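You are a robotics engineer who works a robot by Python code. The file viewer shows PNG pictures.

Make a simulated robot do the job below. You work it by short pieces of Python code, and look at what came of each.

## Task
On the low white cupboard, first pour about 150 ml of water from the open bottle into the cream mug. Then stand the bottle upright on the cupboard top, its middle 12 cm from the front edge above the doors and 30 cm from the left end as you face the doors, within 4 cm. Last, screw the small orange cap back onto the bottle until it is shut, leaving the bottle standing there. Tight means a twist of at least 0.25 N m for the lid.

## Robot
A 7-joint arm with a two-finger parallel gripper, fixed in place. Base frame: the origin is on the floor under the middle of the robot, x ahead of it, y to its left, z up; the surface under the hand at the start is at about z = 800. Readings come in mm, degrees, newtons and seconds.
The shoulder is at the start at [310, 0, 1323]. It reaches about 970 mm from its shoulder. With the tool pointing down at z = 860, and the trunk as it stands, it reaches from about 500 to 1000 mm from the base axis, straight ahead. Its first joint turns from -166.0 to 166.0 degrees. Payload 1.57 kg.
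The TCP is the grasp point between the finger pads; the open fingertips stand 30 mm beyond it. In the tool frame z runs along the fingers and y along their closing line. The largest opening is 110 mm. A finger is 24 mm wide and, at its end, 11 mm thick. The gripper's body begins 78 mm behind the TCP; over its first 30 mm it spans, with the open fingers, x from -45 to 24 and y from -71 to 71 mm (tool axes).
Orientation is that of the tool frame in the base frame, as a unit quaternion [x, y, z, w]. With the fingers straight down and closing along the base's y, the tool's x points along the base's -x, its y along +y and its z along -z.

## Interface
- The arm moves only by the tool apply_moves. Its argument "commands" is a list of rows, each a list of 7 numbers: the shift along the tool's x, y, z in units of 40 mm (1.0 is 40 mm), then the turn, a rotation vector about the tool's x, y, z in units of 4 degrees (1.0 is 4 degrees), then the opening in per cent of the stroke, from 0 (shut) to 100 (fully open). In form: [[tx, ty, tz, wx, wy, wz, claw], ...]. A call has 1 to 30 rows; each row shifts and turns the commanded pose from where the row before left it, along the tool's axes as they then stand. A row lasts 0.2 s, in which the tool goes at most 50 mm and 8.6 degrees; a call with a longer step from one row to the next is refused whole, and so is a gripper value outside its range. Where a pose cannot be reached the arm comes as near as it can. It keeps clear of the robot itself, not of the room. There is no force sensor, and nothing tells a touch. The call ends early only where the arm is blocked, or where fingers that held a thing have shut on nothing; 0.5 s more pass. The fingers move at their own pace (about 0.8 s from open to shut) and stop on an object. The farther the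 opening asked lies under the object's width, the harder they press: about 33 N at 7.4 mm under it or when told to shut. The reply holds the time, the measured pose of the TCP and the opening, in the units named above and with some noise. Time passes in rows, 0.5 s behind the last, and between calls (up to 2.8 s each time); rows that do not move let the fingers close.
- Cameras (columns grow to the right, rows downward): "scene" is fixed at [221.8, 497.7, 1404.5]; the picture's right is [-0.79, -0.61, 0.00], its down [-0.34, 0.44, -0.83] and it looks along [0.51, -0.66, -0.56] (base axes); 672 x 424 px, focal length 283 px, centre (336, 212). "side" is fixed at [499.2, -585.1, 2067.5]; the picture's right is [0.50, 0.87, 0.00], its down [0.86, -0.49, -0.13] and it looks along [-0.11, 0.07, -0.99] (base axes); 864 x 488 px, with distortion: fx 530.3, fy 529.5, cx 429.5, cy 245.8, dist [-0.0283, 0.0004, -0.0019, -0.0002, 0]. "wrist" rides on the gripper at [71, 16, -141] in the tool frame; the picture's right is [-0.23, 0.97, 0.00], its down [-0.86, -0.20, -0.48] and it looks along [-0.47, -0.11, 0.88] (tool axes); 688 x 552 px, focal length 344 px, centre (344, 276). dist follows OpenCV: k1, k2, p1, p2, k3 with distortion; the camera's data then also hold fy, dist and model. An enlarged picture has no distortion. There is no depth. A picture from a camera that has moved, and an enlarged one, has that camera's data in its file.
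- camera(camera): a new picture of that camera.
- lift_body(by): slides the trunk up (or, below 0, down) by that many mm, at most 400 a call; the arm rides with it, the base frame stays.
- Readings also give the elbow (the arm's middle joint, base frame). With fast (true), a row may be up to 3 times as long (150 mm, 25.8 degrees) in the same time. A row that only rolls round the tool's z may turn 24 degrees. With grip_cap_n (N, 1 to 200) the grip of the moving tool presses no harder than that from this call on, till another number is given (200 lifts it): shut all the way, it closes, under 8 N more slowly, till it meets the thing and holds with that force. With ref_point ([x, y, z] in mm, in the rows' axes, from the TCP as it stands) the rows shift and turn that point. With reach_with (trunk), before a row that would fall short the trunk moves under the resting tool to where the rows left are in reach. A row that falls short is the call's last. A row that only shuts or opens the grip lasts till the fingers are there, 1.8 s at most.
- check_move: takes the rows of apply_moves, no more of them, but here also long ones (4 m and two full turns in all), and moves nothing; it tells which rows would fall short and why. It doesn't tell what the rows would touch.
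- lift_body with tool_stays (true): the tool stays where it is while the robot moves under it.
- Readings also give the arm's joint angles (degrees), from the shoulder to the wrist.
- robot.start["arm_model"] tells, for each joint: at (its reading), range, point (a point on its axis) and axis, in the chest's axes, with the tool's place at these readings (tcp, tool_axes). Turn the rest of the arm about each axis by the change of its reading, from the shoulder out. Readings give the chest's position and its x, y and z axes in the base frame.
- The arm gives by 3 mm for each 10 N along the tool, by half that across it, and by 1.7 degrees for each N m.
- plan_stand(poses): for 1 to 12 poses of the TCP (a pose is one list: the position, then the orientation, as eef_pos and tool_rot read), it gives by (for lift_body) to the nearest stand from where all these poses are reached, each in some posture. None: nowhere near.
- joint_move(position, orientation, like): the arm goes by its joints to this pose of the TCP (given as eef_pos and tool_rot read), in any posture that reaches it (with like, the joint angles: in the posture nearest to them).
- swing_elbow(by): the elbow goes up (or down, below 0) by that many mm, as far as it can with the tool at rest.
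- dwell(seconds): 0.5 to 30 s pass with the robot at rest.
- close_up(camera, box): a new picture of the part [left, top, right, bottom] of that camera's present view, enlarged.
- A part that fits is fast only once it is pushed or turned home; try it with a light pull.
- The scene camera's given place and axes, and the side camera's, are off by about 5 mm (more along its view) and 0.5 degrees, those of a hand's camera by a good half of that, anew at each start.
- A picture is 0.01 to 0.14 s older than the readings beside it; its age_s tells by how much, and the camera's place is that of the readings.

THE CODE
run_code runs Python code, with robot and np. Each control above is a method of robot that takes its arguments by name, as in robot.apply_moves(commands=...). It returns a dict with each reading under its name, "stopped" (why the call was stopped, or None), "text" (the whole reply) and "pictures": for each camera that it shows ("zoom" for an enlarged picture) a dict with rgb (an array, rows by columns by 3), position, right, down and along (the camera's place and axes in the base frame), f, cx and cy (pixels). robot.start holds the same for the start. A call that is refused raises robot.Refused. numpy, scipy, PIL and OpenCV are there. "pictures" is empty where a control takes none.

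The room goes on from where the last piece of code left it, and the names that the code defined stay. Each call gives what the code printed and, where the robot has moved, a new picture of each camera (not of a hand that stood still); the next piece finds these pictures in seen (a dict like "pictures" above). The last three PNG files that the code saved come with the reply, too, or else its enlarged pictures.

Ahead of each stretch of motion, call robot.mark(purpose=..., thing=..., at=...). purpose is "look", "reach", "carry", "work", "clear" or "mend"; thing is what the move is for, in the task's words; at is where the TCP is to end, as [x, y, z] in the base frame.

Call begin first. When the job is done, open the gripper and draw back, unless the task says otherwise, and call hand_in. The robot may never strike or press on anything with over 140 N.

Request:
begin()

```text
The code runs in /workdir/runs/start0.
time_s: 0.0
eef_pos: [208.4, -541.0, 1146.0]
tool_rot: [0.0, 1.0, 0.0, 0.001]
opening: 109.9
joint angles: [57.4, 102.9, 93.8, 92.7, 77.2, 85.7, 30.8]
elbow: [479.6, -331.9, 1404.9]
trunk travel left (down, up): [-498.0, 112.0]
chest position: [309.9, -0.7, 1322.8]
chest axes: [[1.0, 0.0004, -0.0003], [-0.0004, 1.0, 0.0009], [0.0003, -0.0009, 1.0]]
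at 0 s; pictures: scene, wrist, side
```

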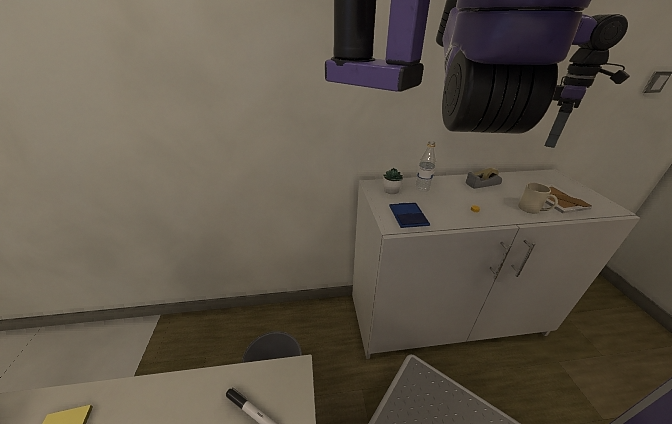

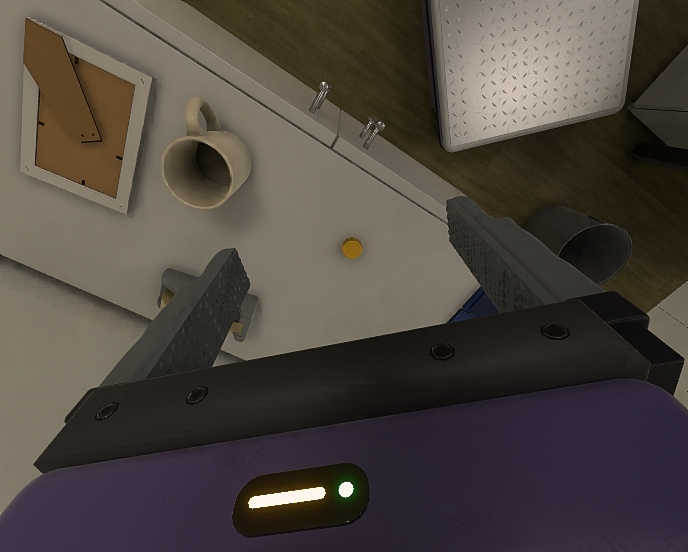

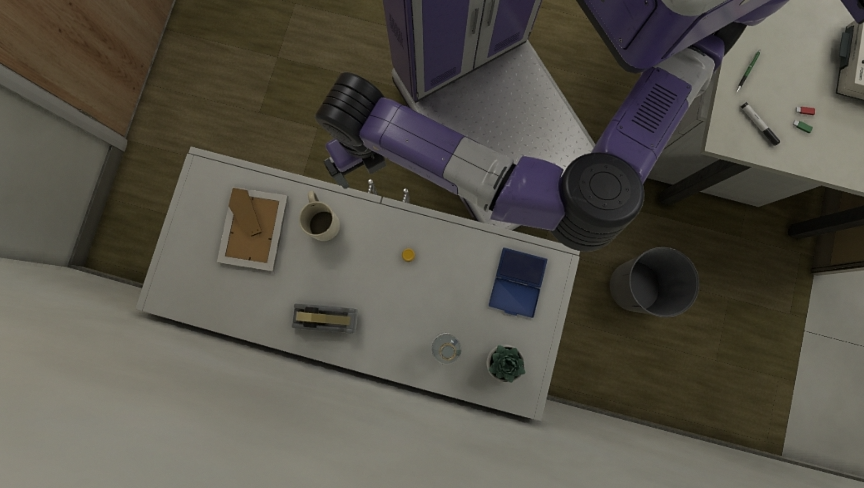

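```python
import json
print(robot.start.keys())
print(robot.start['arm_model'])
for k,v in robot.start['pictures'].items():
    print(k,{a:b for a,b in v.items() if a!='rgb'})
z1=robot.close_up(camera='scene',box=[370,130,510,230])
z2=robot.close_up(camera='scene',box=[460,150,600,240])
z3=robot.close_up(camera='side',box=[380,230,550,390])
for z in (z1,z2,z3):
    print(z['text'],{a:b for a,b in z['pictures']['zoom'].items() if a!='rgb'},z['pictures']['zoom']['rgb'].shape)
```

```text
dict_keys(['stopped', 'text', 'time_s', 'eef_pos', 'tool_rot', 'opening', 'joint angles', 'elbow', 'trunk travel left (down, up)', 'chest position', 'chest axes', 'pictures', 'arm_model'])
{'at': [57.4, 102.91, 93.75, 92.65, 77.24, 85.74, 30.84], 'range': [[-164.0, 164.0], [-84.0, 124.0], [-147.0, 147.0], [2.0, 147.0], [-164.0, 164.0], [-115.0, 115.0], [-172.0, 172.0]], 'point': [[-0.4, 1.3, 100.9], [-0.4, 1.2, 0.9], [59.7, -92.7, 26.6], [168.3, -332.9, 84.1], [94.1, -420.5, 84.5], [-102.9, -538.2, 67.5], [-102.9, -538.2, -2.5]], 'axis': [[0.0003, -0.0009, -1.0], [-0.8424, -0.5388, 0.0002], [0.5251, -0.8209, 0.2244], [0.1756, -0.1535, -0.9724], [-0.8561, -0.5115, -0.0738], [0.5128, -0.8585, 0.0009], [0.0, -0.0011, -1.0]], 'slides': [False, False, False, False, False, False, False], 'tcp': [-102.9, -538.4, -175.5], 'tool_axes': [[-1.0, -0.0002, 0.0], [-0.0002, 1.0, -0.0011], [0.0, -0.0011, -1.0]]}
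scene {'position': array([ 221.8,  497.7, 1404.5]), 'right': array([-0.7921, -0.6104,  0.    ]), 'down': array([-0.3413,  0.4429, -0.8291]), 'along': array([ 0.506 , -0.6567, -0.5592]), 'f': 283.1, 'cx': 336.0, 'cy': 212.0, 'age_s': 0.042}
wrist {'position': array([ 136.2, -524.8, 1285.3]), 'right': array([2.262e-01, 9.741e-01, 3.000e-04]), 'down': array([ 0.8553, -0.1988,  0.4785]), 'along': array([ 0.4662, -0.108 , -0.878 ]), 'f': 343.5, 'cx': 344.0, 'cy': 276.0, 'age_s': 0.056}
side {'position': array([ 499.2, -585.1, 2067.5]), 'right': array([0.4974, 0.8675, 0.    ]), 'down': array([ 0.8599, -0.4931, -0.1317]), 'along': array([-0.1143,  0.0655, -0.9913]), 'f': 530.3, 'cx': 429.5, 'cy': 245.8, 'fy': 529.5, 'dist': array([-0.0283,  0.0004, -0.0019, -0.0002,  0.    ]), 'model': 'radial', 'age_s': 0.051}
4.24 times; it has an f, cx and cy of its own {'position': array([ 221.8,  497.7, 1404.5]), 'right': array([-0.7921, -0.6104,  0.    ]), 'down': array([-0.3413,  0.4429, -0.8291]), 'along': array([ 0.506 , -0.6567, -0.5592]), 'f': 1200.4, 'cx': -105.0, 'cy': 347.7, 'age_s': 0.042} (424, 672, 3)
4.71 times; it has an f, cx and cy of its own {'position': array([ 221.8,  497.7, 1404.5]), 'right': array([-0.7921, -0.6104,  0.    ]), 'down': array([-0.3413,  0.4429, -0.8291]), 'along': array([ 0.506 , -0.6567, -0.5592]), 'f': 1333.8, 'cx': -578.0, 'cy': 292.1, 'age_s': 0.042} (424, 672, 3)
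3.02 times; it has an f, cx and cy of its own {'position': array([ 499.2, -585.1, 2067.5]), 'right': array([0.4974, 0.8675, 0.    ]), 'down': array([ 0.8599, -0.4931, -0.1317]), 'along': array([-0.1143,  0.0655, -0.9913]), 'f': 1601.3, 'cx': 324.1, 'cy': 47.7, 'age_s': 0.051} (486, 864, 3)
at 0 s; pictures: 002_zoom.png, 003_zoom.png, 004_zoom.png
```

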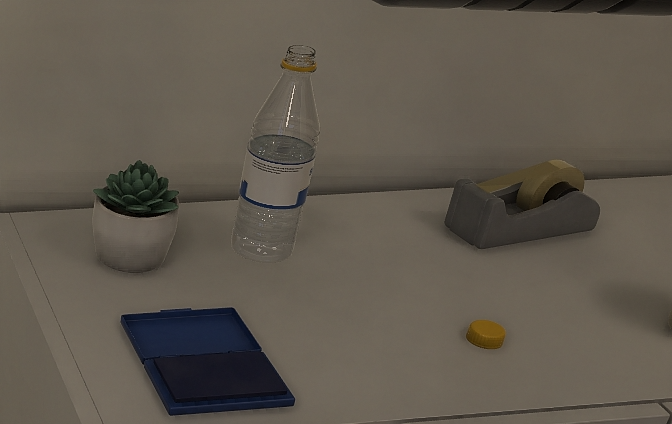

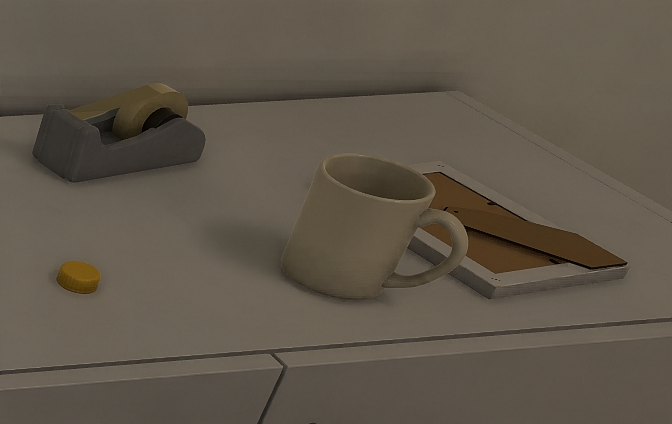

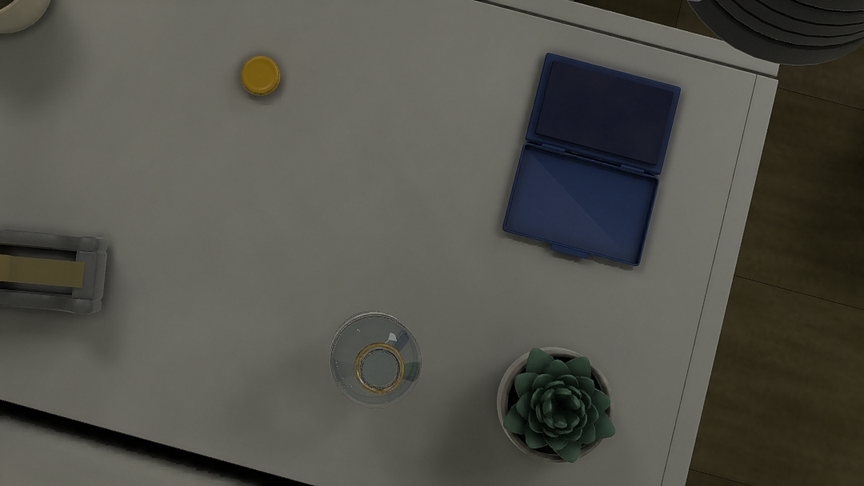

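```python
import cv2
from PIL import Image
from scipy.spatial.transform import Rotation as Rot
from scipy.optimize import least_squares
def ray(p,u,v):
    fy=p.get('fy',p['f'])
    if 'dist' in p:
        K=np.array([[p['f'],0,p['cx']],[0,fy,p['cy']],[0,0,1.]])
        x,y=cv2.undistortPoints(np.array([[[u,v]]],float),K,np.array(p['dist'],float))[0,0]
    else:
        x=(u-p['cx'])/p['f'];y=(v-p['cy'])/fy
    d=np.array(p['along'])+x*np.array(p['right'])+y*np.array(p['down'])
    return np.array(p['position'],float),d/np.linalg.norm(d)
def onz(p,u,v,z):
    o,d=ray(p,u,v);return o+d*(z-o[2])/d[2]
def proj(p,X):
    X=np.atleast_2d(X)-p['position']
    c=np.stack([X@p['right'],X@p['down'],X@p['along']],1)
    fy=p.get('fy',p['f'])
    K=np.array([[p['f'],0,p['cx']],[0,fy,p['cy']],[0,0,1.]])
    return cv2.projectPoints(c,np.zeros(3),np.zeros(3),K,np.array(p.get('dist',np.zeros(5)),float))[0][:,0,:]
def tri(*obs):
    A=np.zeros((3,3));b=np.zeros(3);rs=[ray(*o) for o in obs]
    for o,d in rs:
        M=np.eye(3)-np.outer(d,d);A+=M;b+=M@o
    X=np.linalg.solve(A,b)
    return X,[np.linalg.norm(np.cross(X-o,d)).round(1) for o,d in rs]
def zoom(cam,box): return robot.close_up(camera=cam,box=[int(b) for b in box])['pictures']['zoom']
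def save(p,name,s=1,gain=1.6):
    im=p['rgb'] if isinstance(p,dict) else p
    im=np.clip(im.astype(float)*gain,0,255).astype(np.uint8)
    if s!=1: im=cv2.resize(im,None,fx=s,fy=s,interpolation=cv2.INTER_CUBIC)
    Image.fromarray(im).save(name)
np.set_printoptions(precision=2,suppress=True,linewidth=150)
S0=robot.start['pictures']
zb=zoom('scene',[380,135,475,195]); save(zb,'a.png',2)
zbs=zoom('side',[400,322,496,376]); save(zbs,'b.png',1)
zm=zoom('wrist',[140,90,290,220]); save(zm,'c.png',1)
for z in (zb,zbs,zm): print({a:b for a,b in z.items() if a in('f','cx','cy')},z['rgb'].shape)
```

```text
{'f': 2000.7, 'cx': -310.6, 'cy': 544.1} (424, 672, 3)
{'f': 4737.7, 'cx': 266.1, 'cy': -683.1} (486, 864, 3)
{'f': 1458.5, 'cx': 891.8, 'cy': 789.8} (552, 688, 3)
at 0 s; pictures: a.png, b.png, c.png
```

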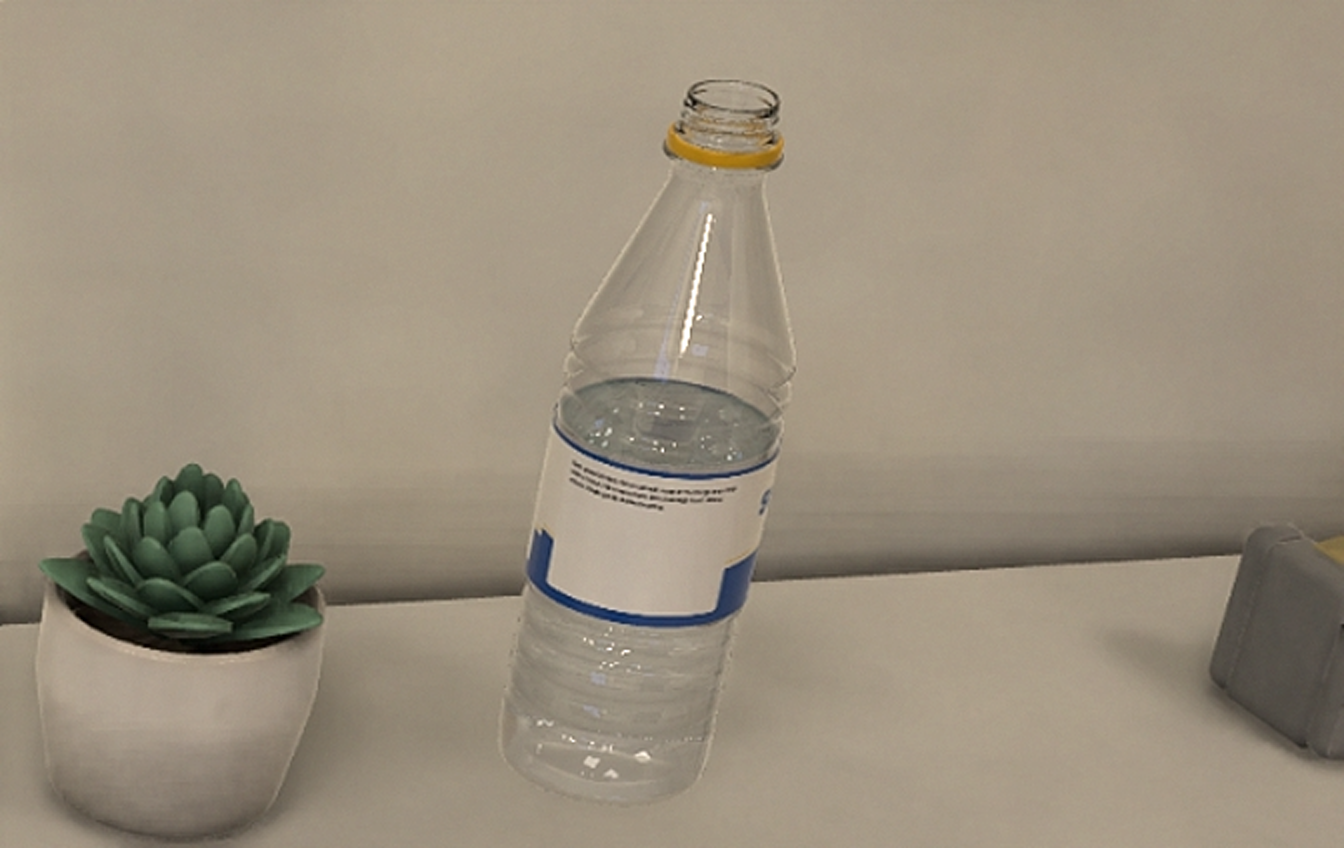

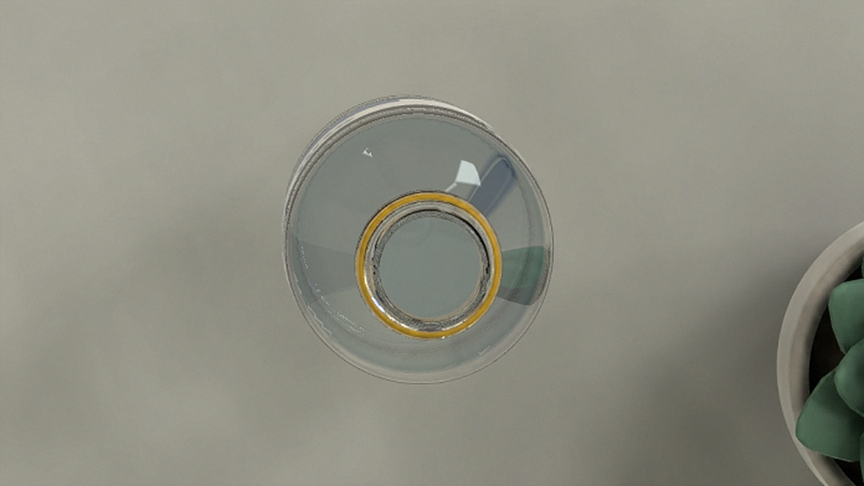

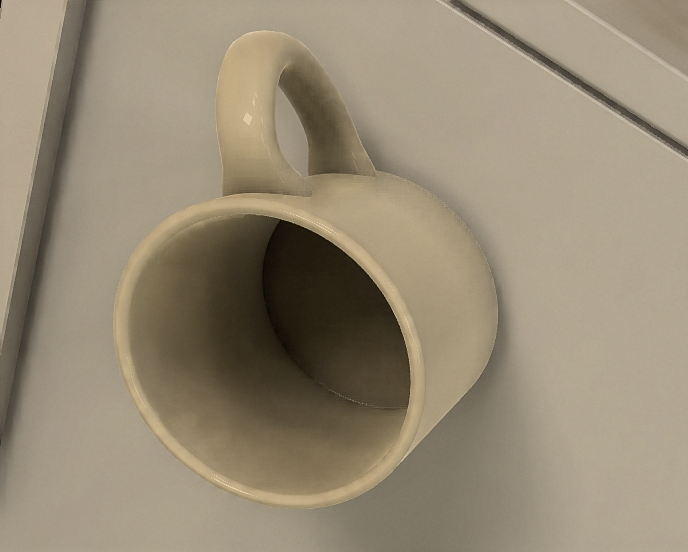

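```python
zc1=zoom('side',[120,130,370,330]); save(zc1,'a.png',1.5)
zc2=zoom('side',[400,230,650,430]); save(zc2,'b.png',1.5)
zc3=zoom('scene',[345,120,655,290]); save(zc3,'c.png',2)
for z in (zc1,zc2,zc3): print({a:b for a,b in z.items() if a in('f','cx','cy')},z['rgb'].shape)
print('mouth',tri((zb,733/2,97/2),(zbs,431,266)))
print('cap',tri((z1['pictures']['zoom'],487,330),(z3['pictures']['zoom'],260,75),(S0['wrist'],352,249)))
print('cap',tri((z1['pictures']['zoom'],487,330),(z3['pictures']['zoom'],260,75)))
```

```text
{'f': 1274.7, 'cx': 879.4, 'cy': 280.5} (486, 864, 3)
{'f': 1274.2, 'cx': 199.8, 'cy': 38.0} (486, 864, 3)
{'f': 613.7, 'cx': -19.5, 'cy': 227.2} (424, 672, 3)
mouth (array([ 579.39, -587.72, 1009.87]), [np.float64(2.0), np.float64(2.0)])
cap (array([ 349.78, -558.82,  805.31]), [np.float64(3.9), np.float64(3.2), np.float64(3.0)])
cap (array([ 350.46, -556.19,  807.32]), [np.float64(2.9), np.float64(2.9)])
at 0 s; pictures: a.png, b.png, c.png
```

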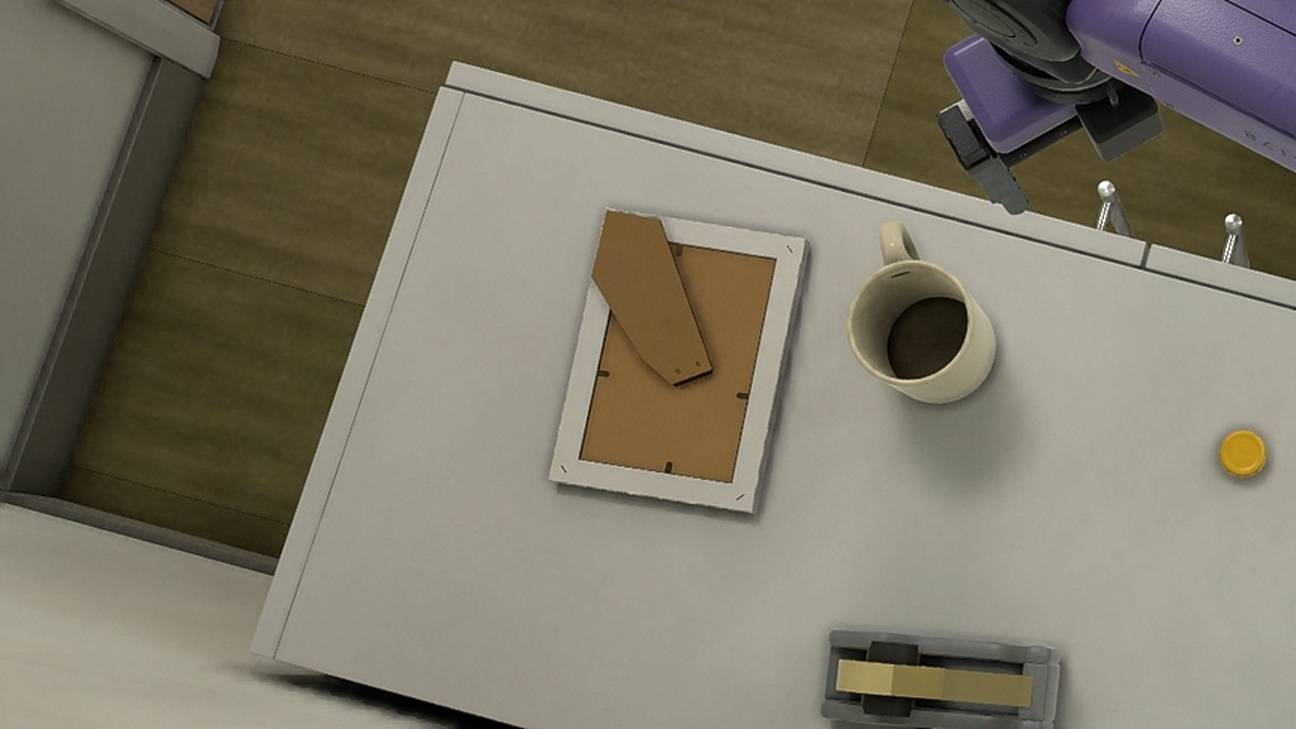

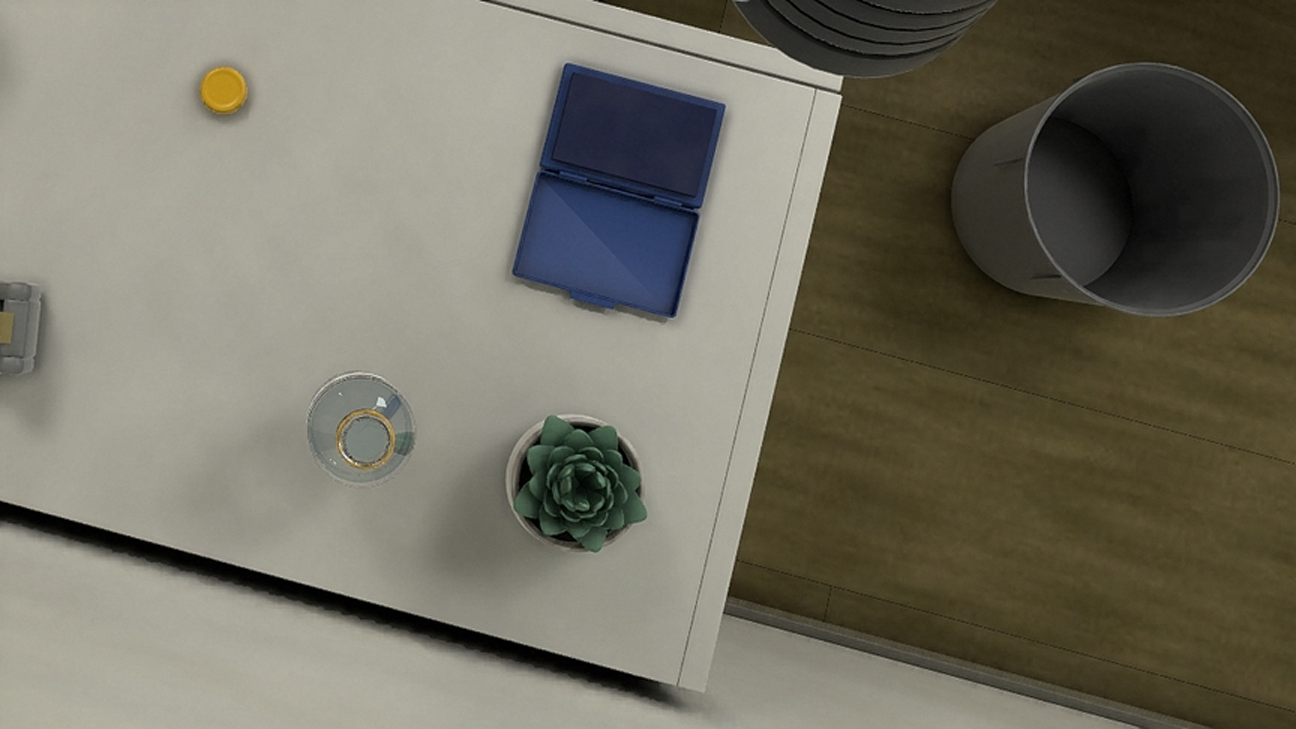

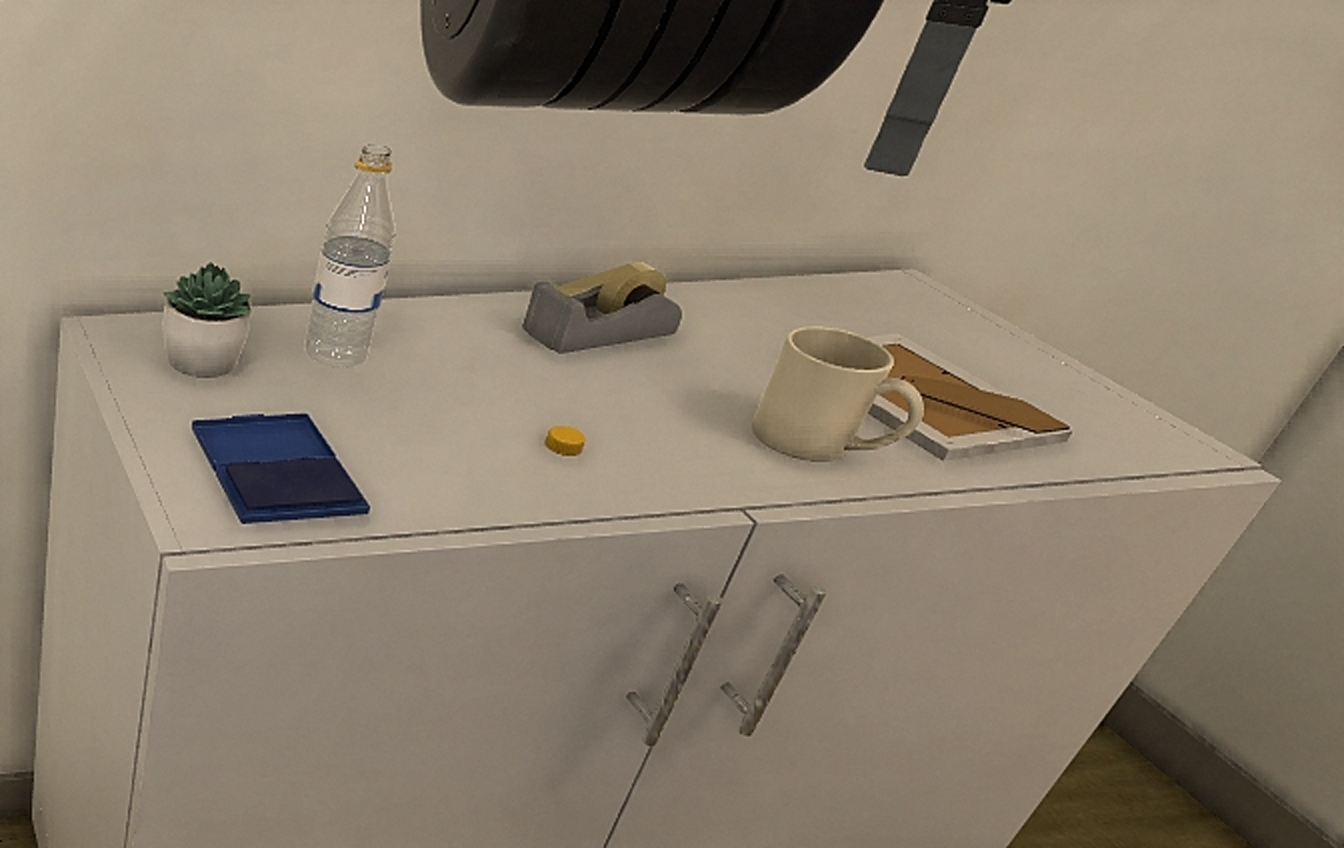

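```python
zw1=zoom('wrist',[260,70,490,270]); save(zw1,'a.png',2)
zw2=zoom('wrist',[0,0,280,230]); save(zw2,'b.png',2)
zs4=zoom('scene',[490,175,600,285]); save(zs4,'c.png',2)
for z in (zw1,zw2,zs4): print({a:b for a,b in z.items() if a in('f','cx','cy')},z['rgb'].shape)
```

```text
{'f': 948.0, 'cx': 258.4, 'cy': 568.6} (552, 688, 3)
{'f': 824.4, 'cx': 825.6, 'cy': 662.4} (552, 688, 3)
{'f': 1091.3, 'cx': -469.6, 'cy': 142.6} (424, 672, 3)
at 0 s; pictures: a.png, b.png, c.png
```

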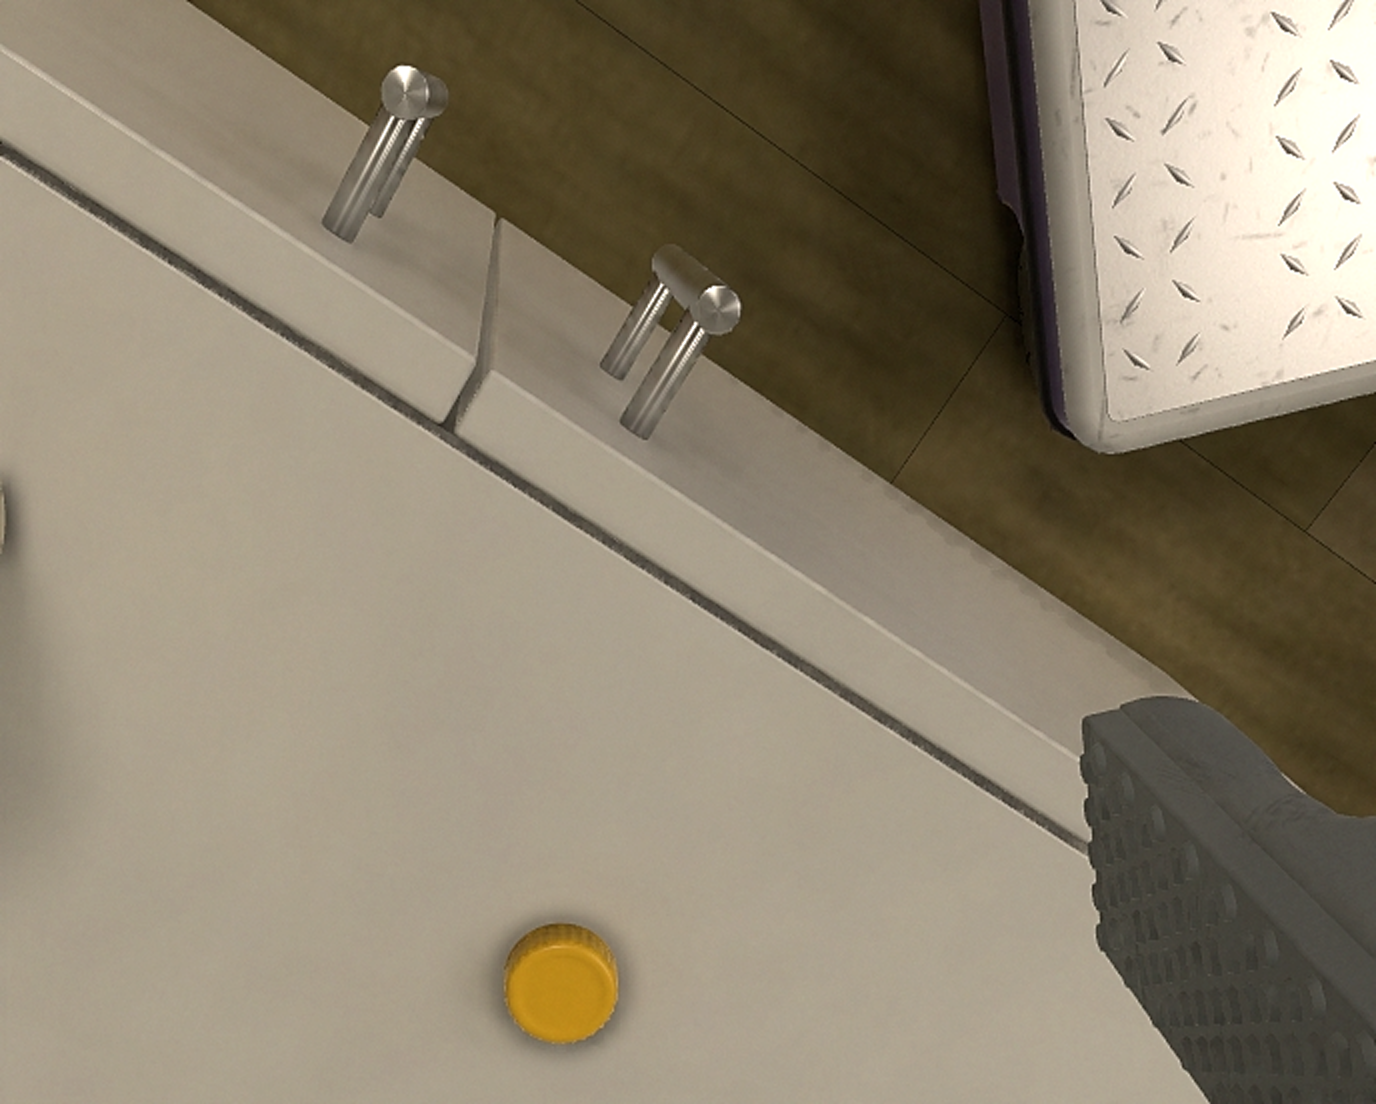

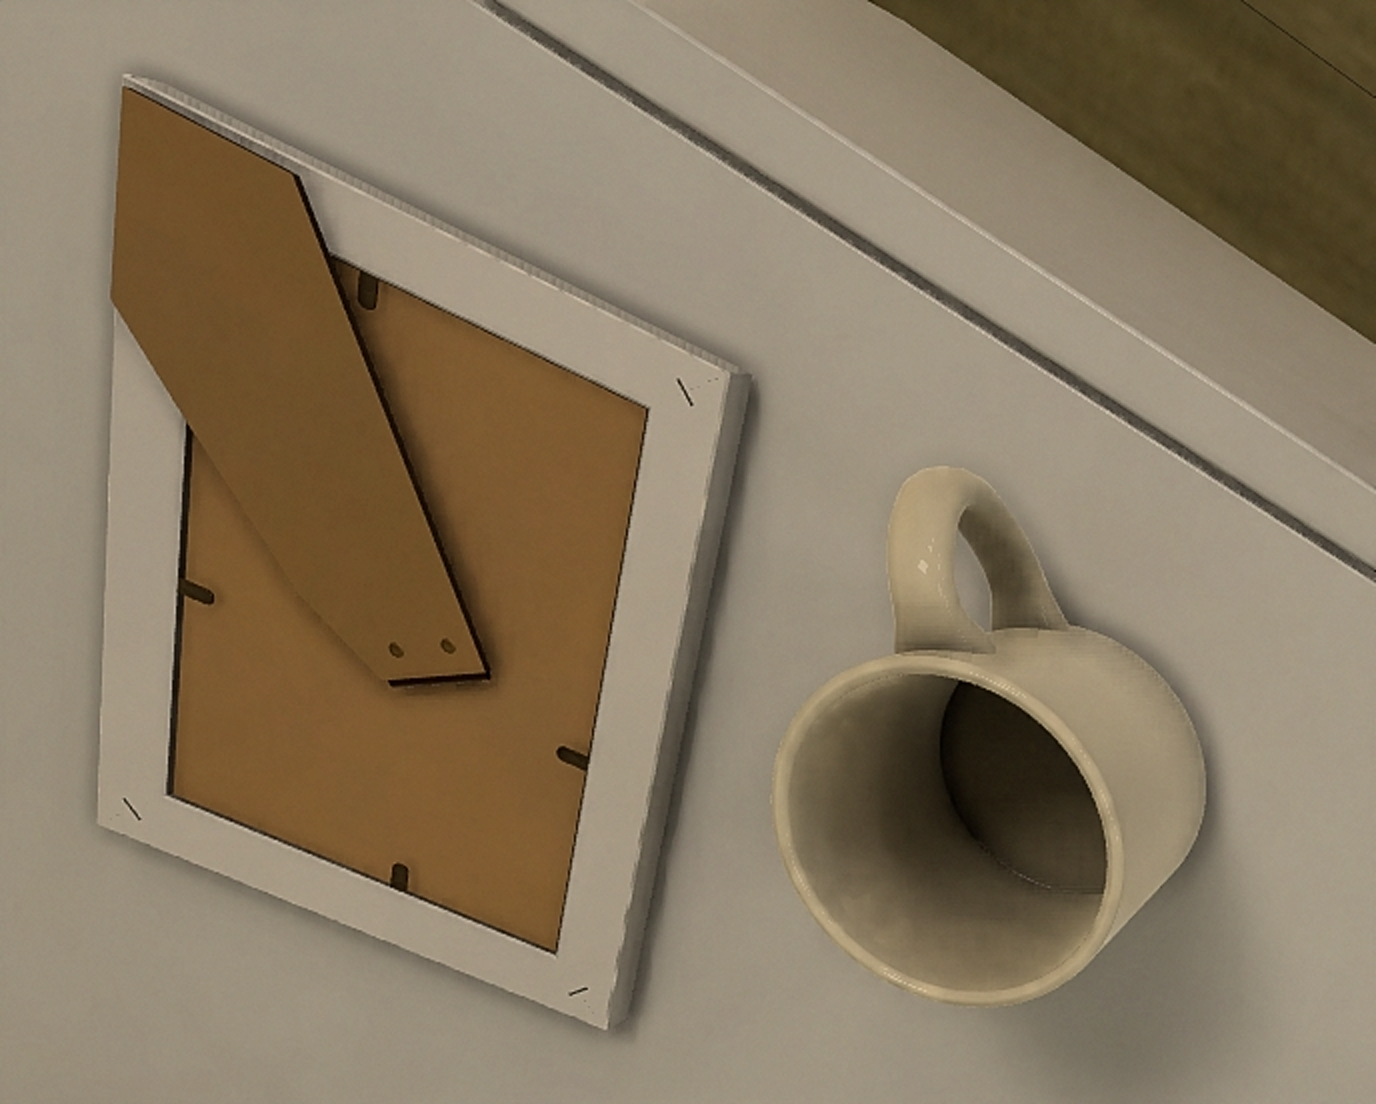

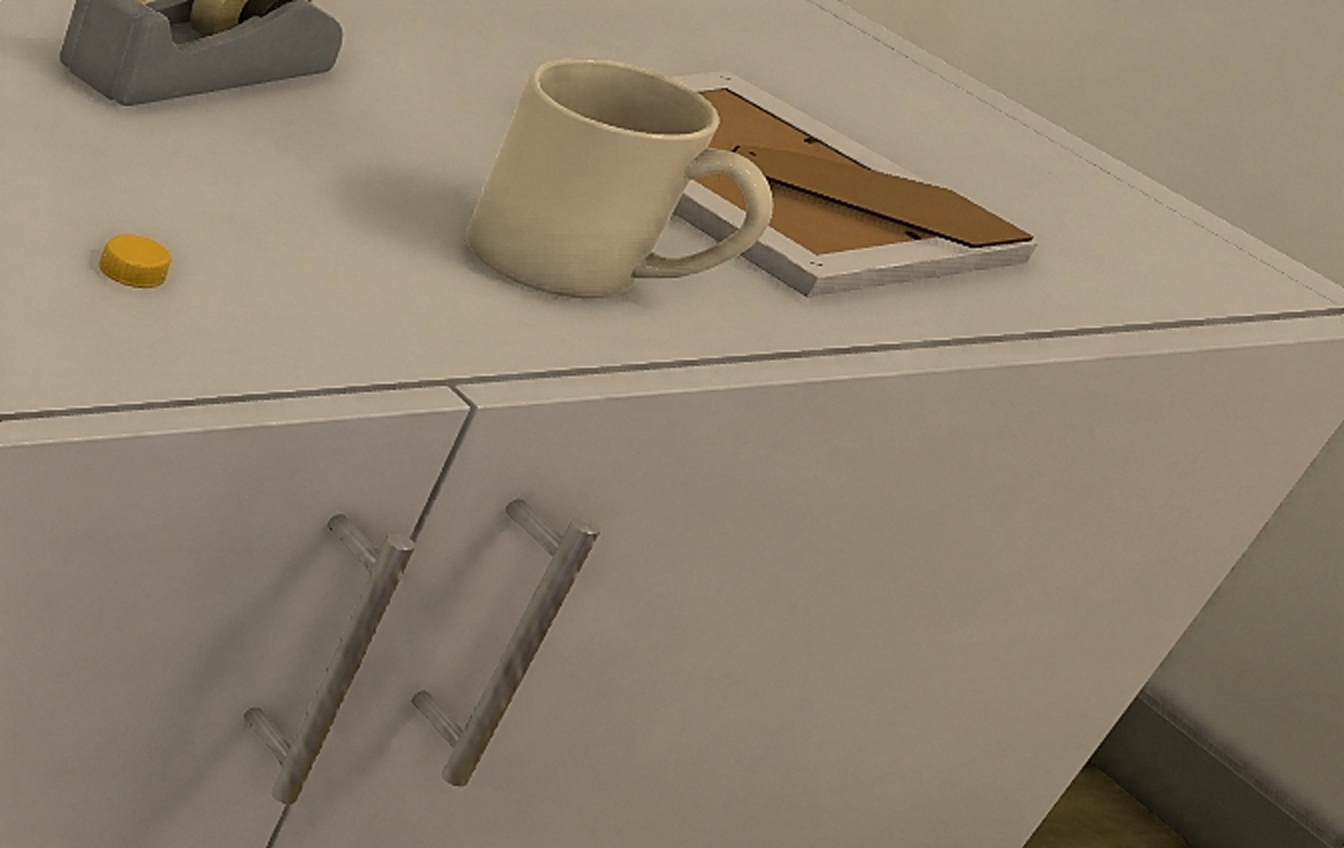

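```python
def camname(p):
    if np.linalg.norm(p['position']-S0['scene']['position'])<1: return 'scene'
    if np.linalg.norm(p['position']-S0['side']['position'])<1: return 'side'
    return 'wrist'
CORR={'scene':np.zeros(6),'side':np.zeros(6),'wrist':np.zeros(6)}
def cor(p,C=None):
    c=(C or CORR)[camname(p)]
    M=np.stack([p['right'],p['down'],p['along']],1)
    U,_,Vt=np.linalg.svd(M);M=U@Vt
    q=dict(p);q['position']=p['position']+M@c[:3]
    M2=M@Rot.from_rotvec(np.radians(c[3:])).as_matrix()
    q['right'],q['down'],q['along']=M2.T
    return q
Z1=z1['pictures']['zoom'];Z2=z2['pictures']['zoom'];Z3=z3['pictures']['zoom']
OBS={
'FL':[(zc2,841/1.5,95/1.5),(zc3,161/2,553/2)],
'BL':[(zc2,704/1.5,692/1.5),(zc3,61/2,319/2)],
'FR':[(zc1,440/1.5,87/1.5),(zc3,1261/2,466/2)],
'FRd':[(zc1,453/1.5,62/1.5),(zc3,1279/2,481/2)],
'BR':[(zc1,250/1.5,652/1.5),(zc3,914/2,269/2)],
'gapo':[(zc1,1149/1.5,243/1.5),(zs4,473/2,407/2),(zw1,484/2,364/2)],
'hR':[(zc1,1106/1.5,188/1.5),(zs4,585/2,527/2),(zw1,407/2,92/2)],
'hL':[(zc1,1233/1.5,222/1.5),(zs4,400/2,542/2),(zw1,718/2,310/2)],
'cap':[(zc1,1242.5/1.5,453/1.5),(zs4,137/2,250/2),(zw1,561/2,993/2)],
'f1':[(zc1,776/1.5,259/1.5),(zs4,818/2,255/2),(zw2,648/2,408/2)],
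'f2':[(zc1,580/1.5,459/1.5),(zs4,726/2,88/2),(zw2,167/2,795/2)],
'f3':[(zc1,732/1.5,483/1.5),(zw2,556/2,953/2)],
's1':[(zc1,790/1.5,249/1.5),(zs4,817/2,264.5/2),(zw2,685/2,392/2)],
's2':[(zc1,563.5/1.5,469/1.5),(zs4,725/2,78/2),(zw2,132/2,809/2)],
'mouth':[(zb,733/2,97/2),(zbs,431,266)],
}
def bundle(OBS,known={},flat=('FL','BL','FR','BR'),extra=None):
    names=list(OBS)
    X0=np.array([tri(*OBS[n])[0] if len(OBS[n])>1 else known[n] for n in names])
    def res(x):
        C={'scene':x[:6],'side':x[6:12],'wrist':x[12:18]}
        P=x[18:].reshape(-1,3);r=[]
        r+=list(x[:6]/np.array([4,4,7,.4,.4,.4]))+list(x[6:12]/np.array([4,4,7,.4,.4,.4]))+list(x[12:18]/np.array([2.2,2.2,4,.22,.22,.22]))
        for n,X in zip(names,P):
            for p,u,v in OBS[n]:
                o,d=ray(cor(p,C),u,v)
                r+=list(np.cross(X-o,d)/0.6)
            if n in known: r+=list((X-known[n])/1.0)
        zs=[P[names.index(n)][2] for n in flat]
        r+=list((np.array(zs)-np.mean(zs))/0.4)
        if extra: r+=list(extra(dict(zip(names,P)),C))
        return np.array(r)
    s=least_squares(res,np.r_[np.zeros(18),X0.ravel()])
    x=s.x
    print('cost',s.cost)
    return {'scene':x[:6],'side':x[6:12],'wrist':x[12:18]},dict(zip(names,x[18:].reshape(-1,3)))
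CORR,P=bundle(OBS)
print(CORR)
for k,v in P.items(): print(k,v)
ex=P['FR']-P['FL'];print(np.linalg.norm(ex),np.degrees(np.arctan2(ex[1],ex[0])))
ey=P['BL']-P['FL'];print(np.linalg.norm(ey),np.degrees(np.arctan2(ey[1],ey[0])))
zg=zoom('scene',[520,10,660,160]); save(zg,'a.png',2,2.2)
zg2=zoom('side',[300,110,420,200]); save(zg2,'b.png',1.5,2)
```

```text
cost 5.4747607651699175
{'scene': array([ 1.35, -2.15, -4.28, -0.16,  0.21, -0.27]), 'side': array([ 0.79,  0.2 , -1.37, -0.05, -0.16,  0.13]), 'wrist': array([ 0.12, -0.34,  2.78,  0.01,  0.14,  0.11])}
FL [ 555.46 -203.73  798.21]
BL [ 838.39 -484.57  798.09]
FR [-149.75 -912.06  798.01]
FRd [-162.28 -897.24  795.06]
BR [  133.57 -1193.47   798.33]
gapo [ 189.03 -543.42  796.44]
hR [ 128.7  -548.87  751.81]
hL [ 194.63 -483.34  752.19]
cap [ 347.45 -559.79  810.94]
f1 [  76.64 -766.31  811.32]
f2 [ 131.65 -942.23  811.54]
f3 [ 196.12 -862.24  811.17]
s1 [  75.85 -755.05  811.84]
s2 [ 132.86 -954.22  812.08]
mouth [ 577.37 -591.15 1011.91]
999.528770678524 -134.8733452000519
398.6502486747808 -44.78692723378548
at 0 s; pictures: a.png, b.png
```

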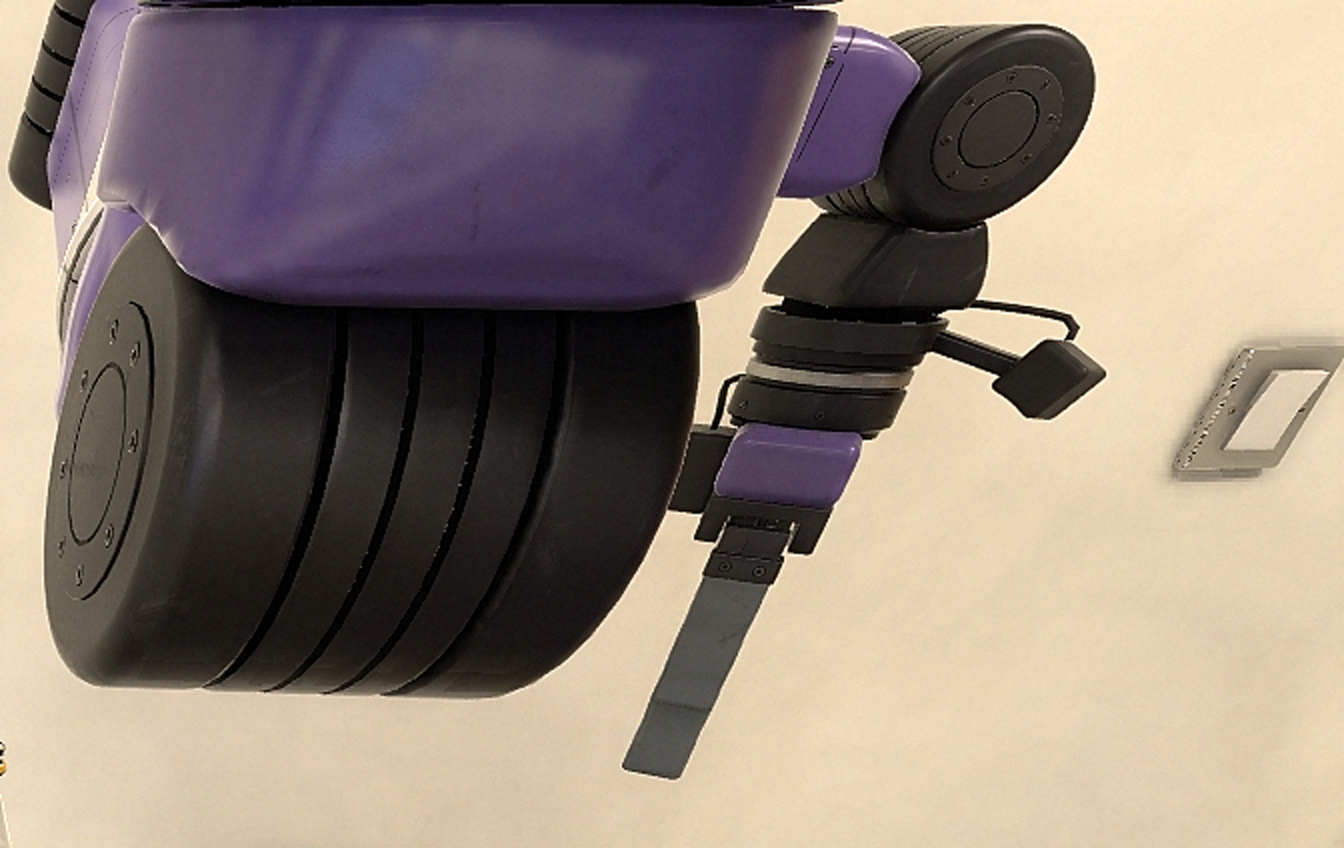

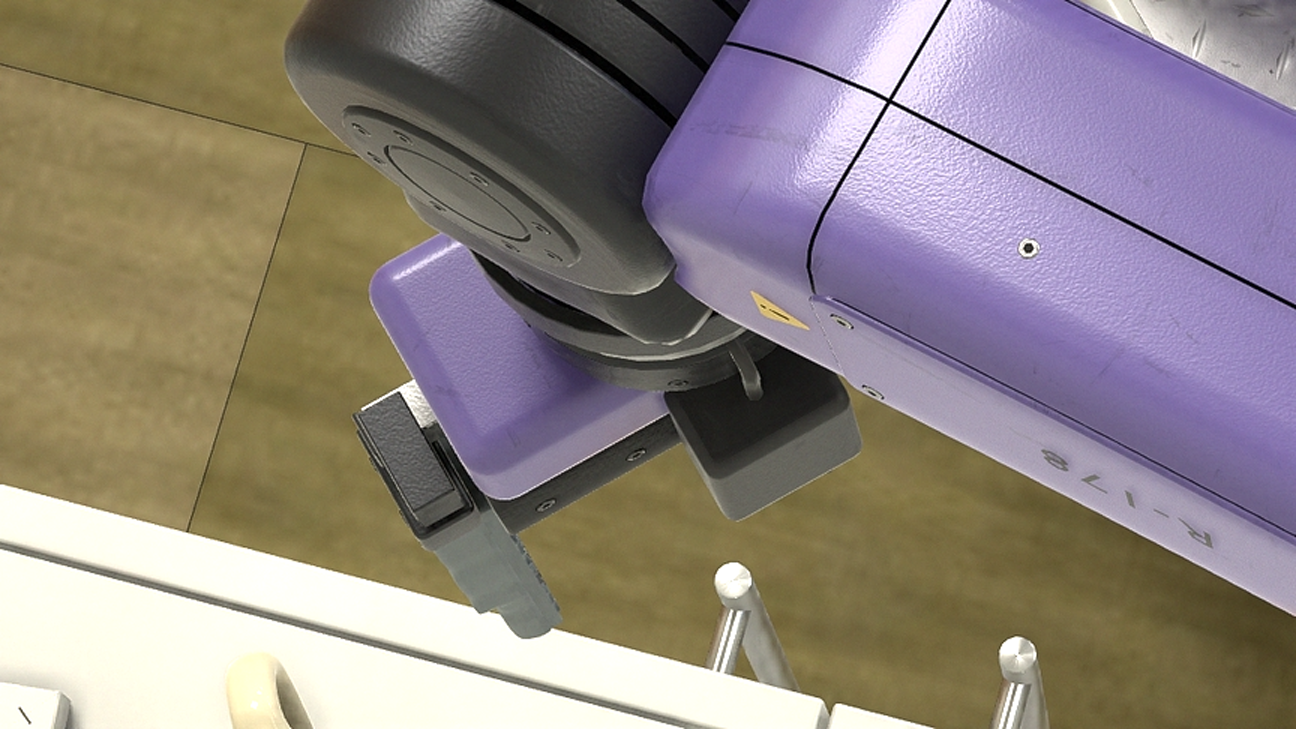

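```python
def draw(p,curves,name,s=2,gain=1.6,pts=None):
    im=np.clip(p['rgb'].astype(float)*gain,0,255).astype(np.uint8)
    im=cv2.resize(im,None,fx=s,fy=s,interpolation=cv2.INTER_CUBIC)
    cols=[(255,0,0),(0,200,0),(0,0,255),(255,0,255),(0,200,200)]
    for i,c in enumerate(curves):
        uv=proj(cor(p),c)*s
        for a in uv: cv2.circle(im,(int(round(a[0])),int(round(a[1]))),1,cols[i%5],-1)
    Image.fromarray(im).save(name)
def circ(c,r,n=60):
    t=np.linspace(0,2*np.pi,n,endpoint=False);return np.array(c)+r*np.stack([np.cos(t),np.sin(t),0*t],1)
def sil(p,u,v,ax):
    o,d=ray(cor(p),u,v);t=np.dot(ax[:2]-o[:2],d[:2])/np.dot(d[:2],d[:2]);X=o+t*d
    n=np.array([-d[1],d[0]]);n/=np.linalg.norm(n)
    return round(X[2],1),round(np.dot(X[:2]-ax[:2],n),1)
B0=P['mouth'].copy()
for u,v in [(687,94),(666,146),(671,170),(660,194),(620,260),(580,322),(571,348),(563,385),(553,424),(527,575),(513,645),(501,720),(502,755)]: print('L',u,v,sil(zb,u/2,v/2,B0))
for u,v in [(779,102),(784,154),(766,178),(767,200),(780,270),(793,340),(795,368),(790,405),(779,452),(746,600),(727,665),(712,745),(703,778)]: print('R',u,v,sil(zb,u/2,v/2,B0))
# mug rim
def fitcirc(obs,x0):
    def res(x):
        r=[]
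        for p,u,v in obs:
            o,d=ray(cor(p),u,v);X=o+d*(x[2]-o[2])/d[2];e=X[:2]-x[:2];n=e/np.linalg.norm(e)
            t=np.array([-n[1],n[0],0]);m=np.cross(t,d);m/=np.linalg.norm(m)
            r.append((np.linalg.norm(e)-x[3])*abs(m[:2]@n))
        return r
    s=least_squares(res,x0);return s.x,np.round(s.fun,1)
obs=[(zm,u,v) for u,v in [(114,320),(250,194),(424,385),(305,508),(160,440),(380,270),(150,230),(390,475)]]+[(zs4,u/2,v/2) for u,v in [(531,80),(585,59),(719,118),(665,141),(600,127),(660,73)]]+[(zc1,u/1.5,v/1.5) for u,v in [(849,322),(910,260),(974,325),(912,386)]]
MUG,f=fitcirc(obs,[180,-705,895,42]);print(MUG,f)
T=np.array(robot.start['eef_pos'])
draw(zg,[[T+[x,y,-30] for x in (-12,12) for y in (55,66)],[T+[x,y,-30] for x in (-12,12) for y in (-55,-66)]],'a.png')
draw(S0['wrist'],[[T+[x,y,-30] for x in (-12,12) for y in (55,66)],[T+[x,y,-30] for x in (-12,12) for y in (-55,-66)]],'b.png')
draw(zb,[circ([*B0[:2],z],r) for z,r in [(799,26),(865,32.5),(913,32.5),(1012,13)]],'c.png')
```

```text
L 687 94 (np.float64(1011.2), np.float64(12.4))
L 666 146 (np.float64(995.7), np.float64(15.3))
L 671 170 (np.float64(988.9), np.float64(12.7))
L 660 194 (np.float64(981.5), np.float64(14.4))
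L 620 260 (np.float64(960.6), np.float64(21.8))
L 580 322 (np.float64(940.5), np.float64(29.6))
L 571 348 (np.float64(932.2), np.float64(30.8))
L 563 385 (np.float64(920.5), np.float64(31.1))
L 553 424 (np.float64(907.9), np.float64(31.9))
L 527 575 (np.float64(858.2), np.float64(31.3))
L 513 645 (np.float64(834.3), np.float64(31.6))
L 501 720 (np.float64(808.3), np.float64(31.0))
L 502 755 (np.float64(796.2), np.float64(28.8))
R 779 102 (np.float64(1012.1), np.float64(-12.3))
R 784 154 (np.float64(997.6), np.float64(-16.5))
R 766 178 (np.float64(990.0), np.float64(-13.1))
R 767 200 (np.float64(983.7), np.float64(-14.6))
R 780 270 (np.float64(963.9), np.float64(-22.0))
R 793 340 (np.float64(943.8), np.float64(-29.5))
R 795 368 (np.float64(935.5), np.float64(-31.7))
R 790 405 (np.float64(924.1), np.float64(-32.6))
R 779 452 (np.float64(909.2), np.float64(-32.4))
R 746 600 (np.float64(861.0), np.float64(-32.3))
R 727 665 (np.float64(838.9), np.float64(-31.0))
R 712 745 (np.float64(811.5), np.float64(-31.8))
R 703 778 (np.float64(799.8), np.float64(-31.3))
[ 182.33 -700.44  893.89   39.76] [ 0.   0.8 -0.4  0.   0.2 -0.6  0.2  0.3 -0.8 -0.  -0.   1.   0.1  0.9 -1.4 -0.2  0.1  0.7]
at 0 s; pictures: a.png, b.png, c.png
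```

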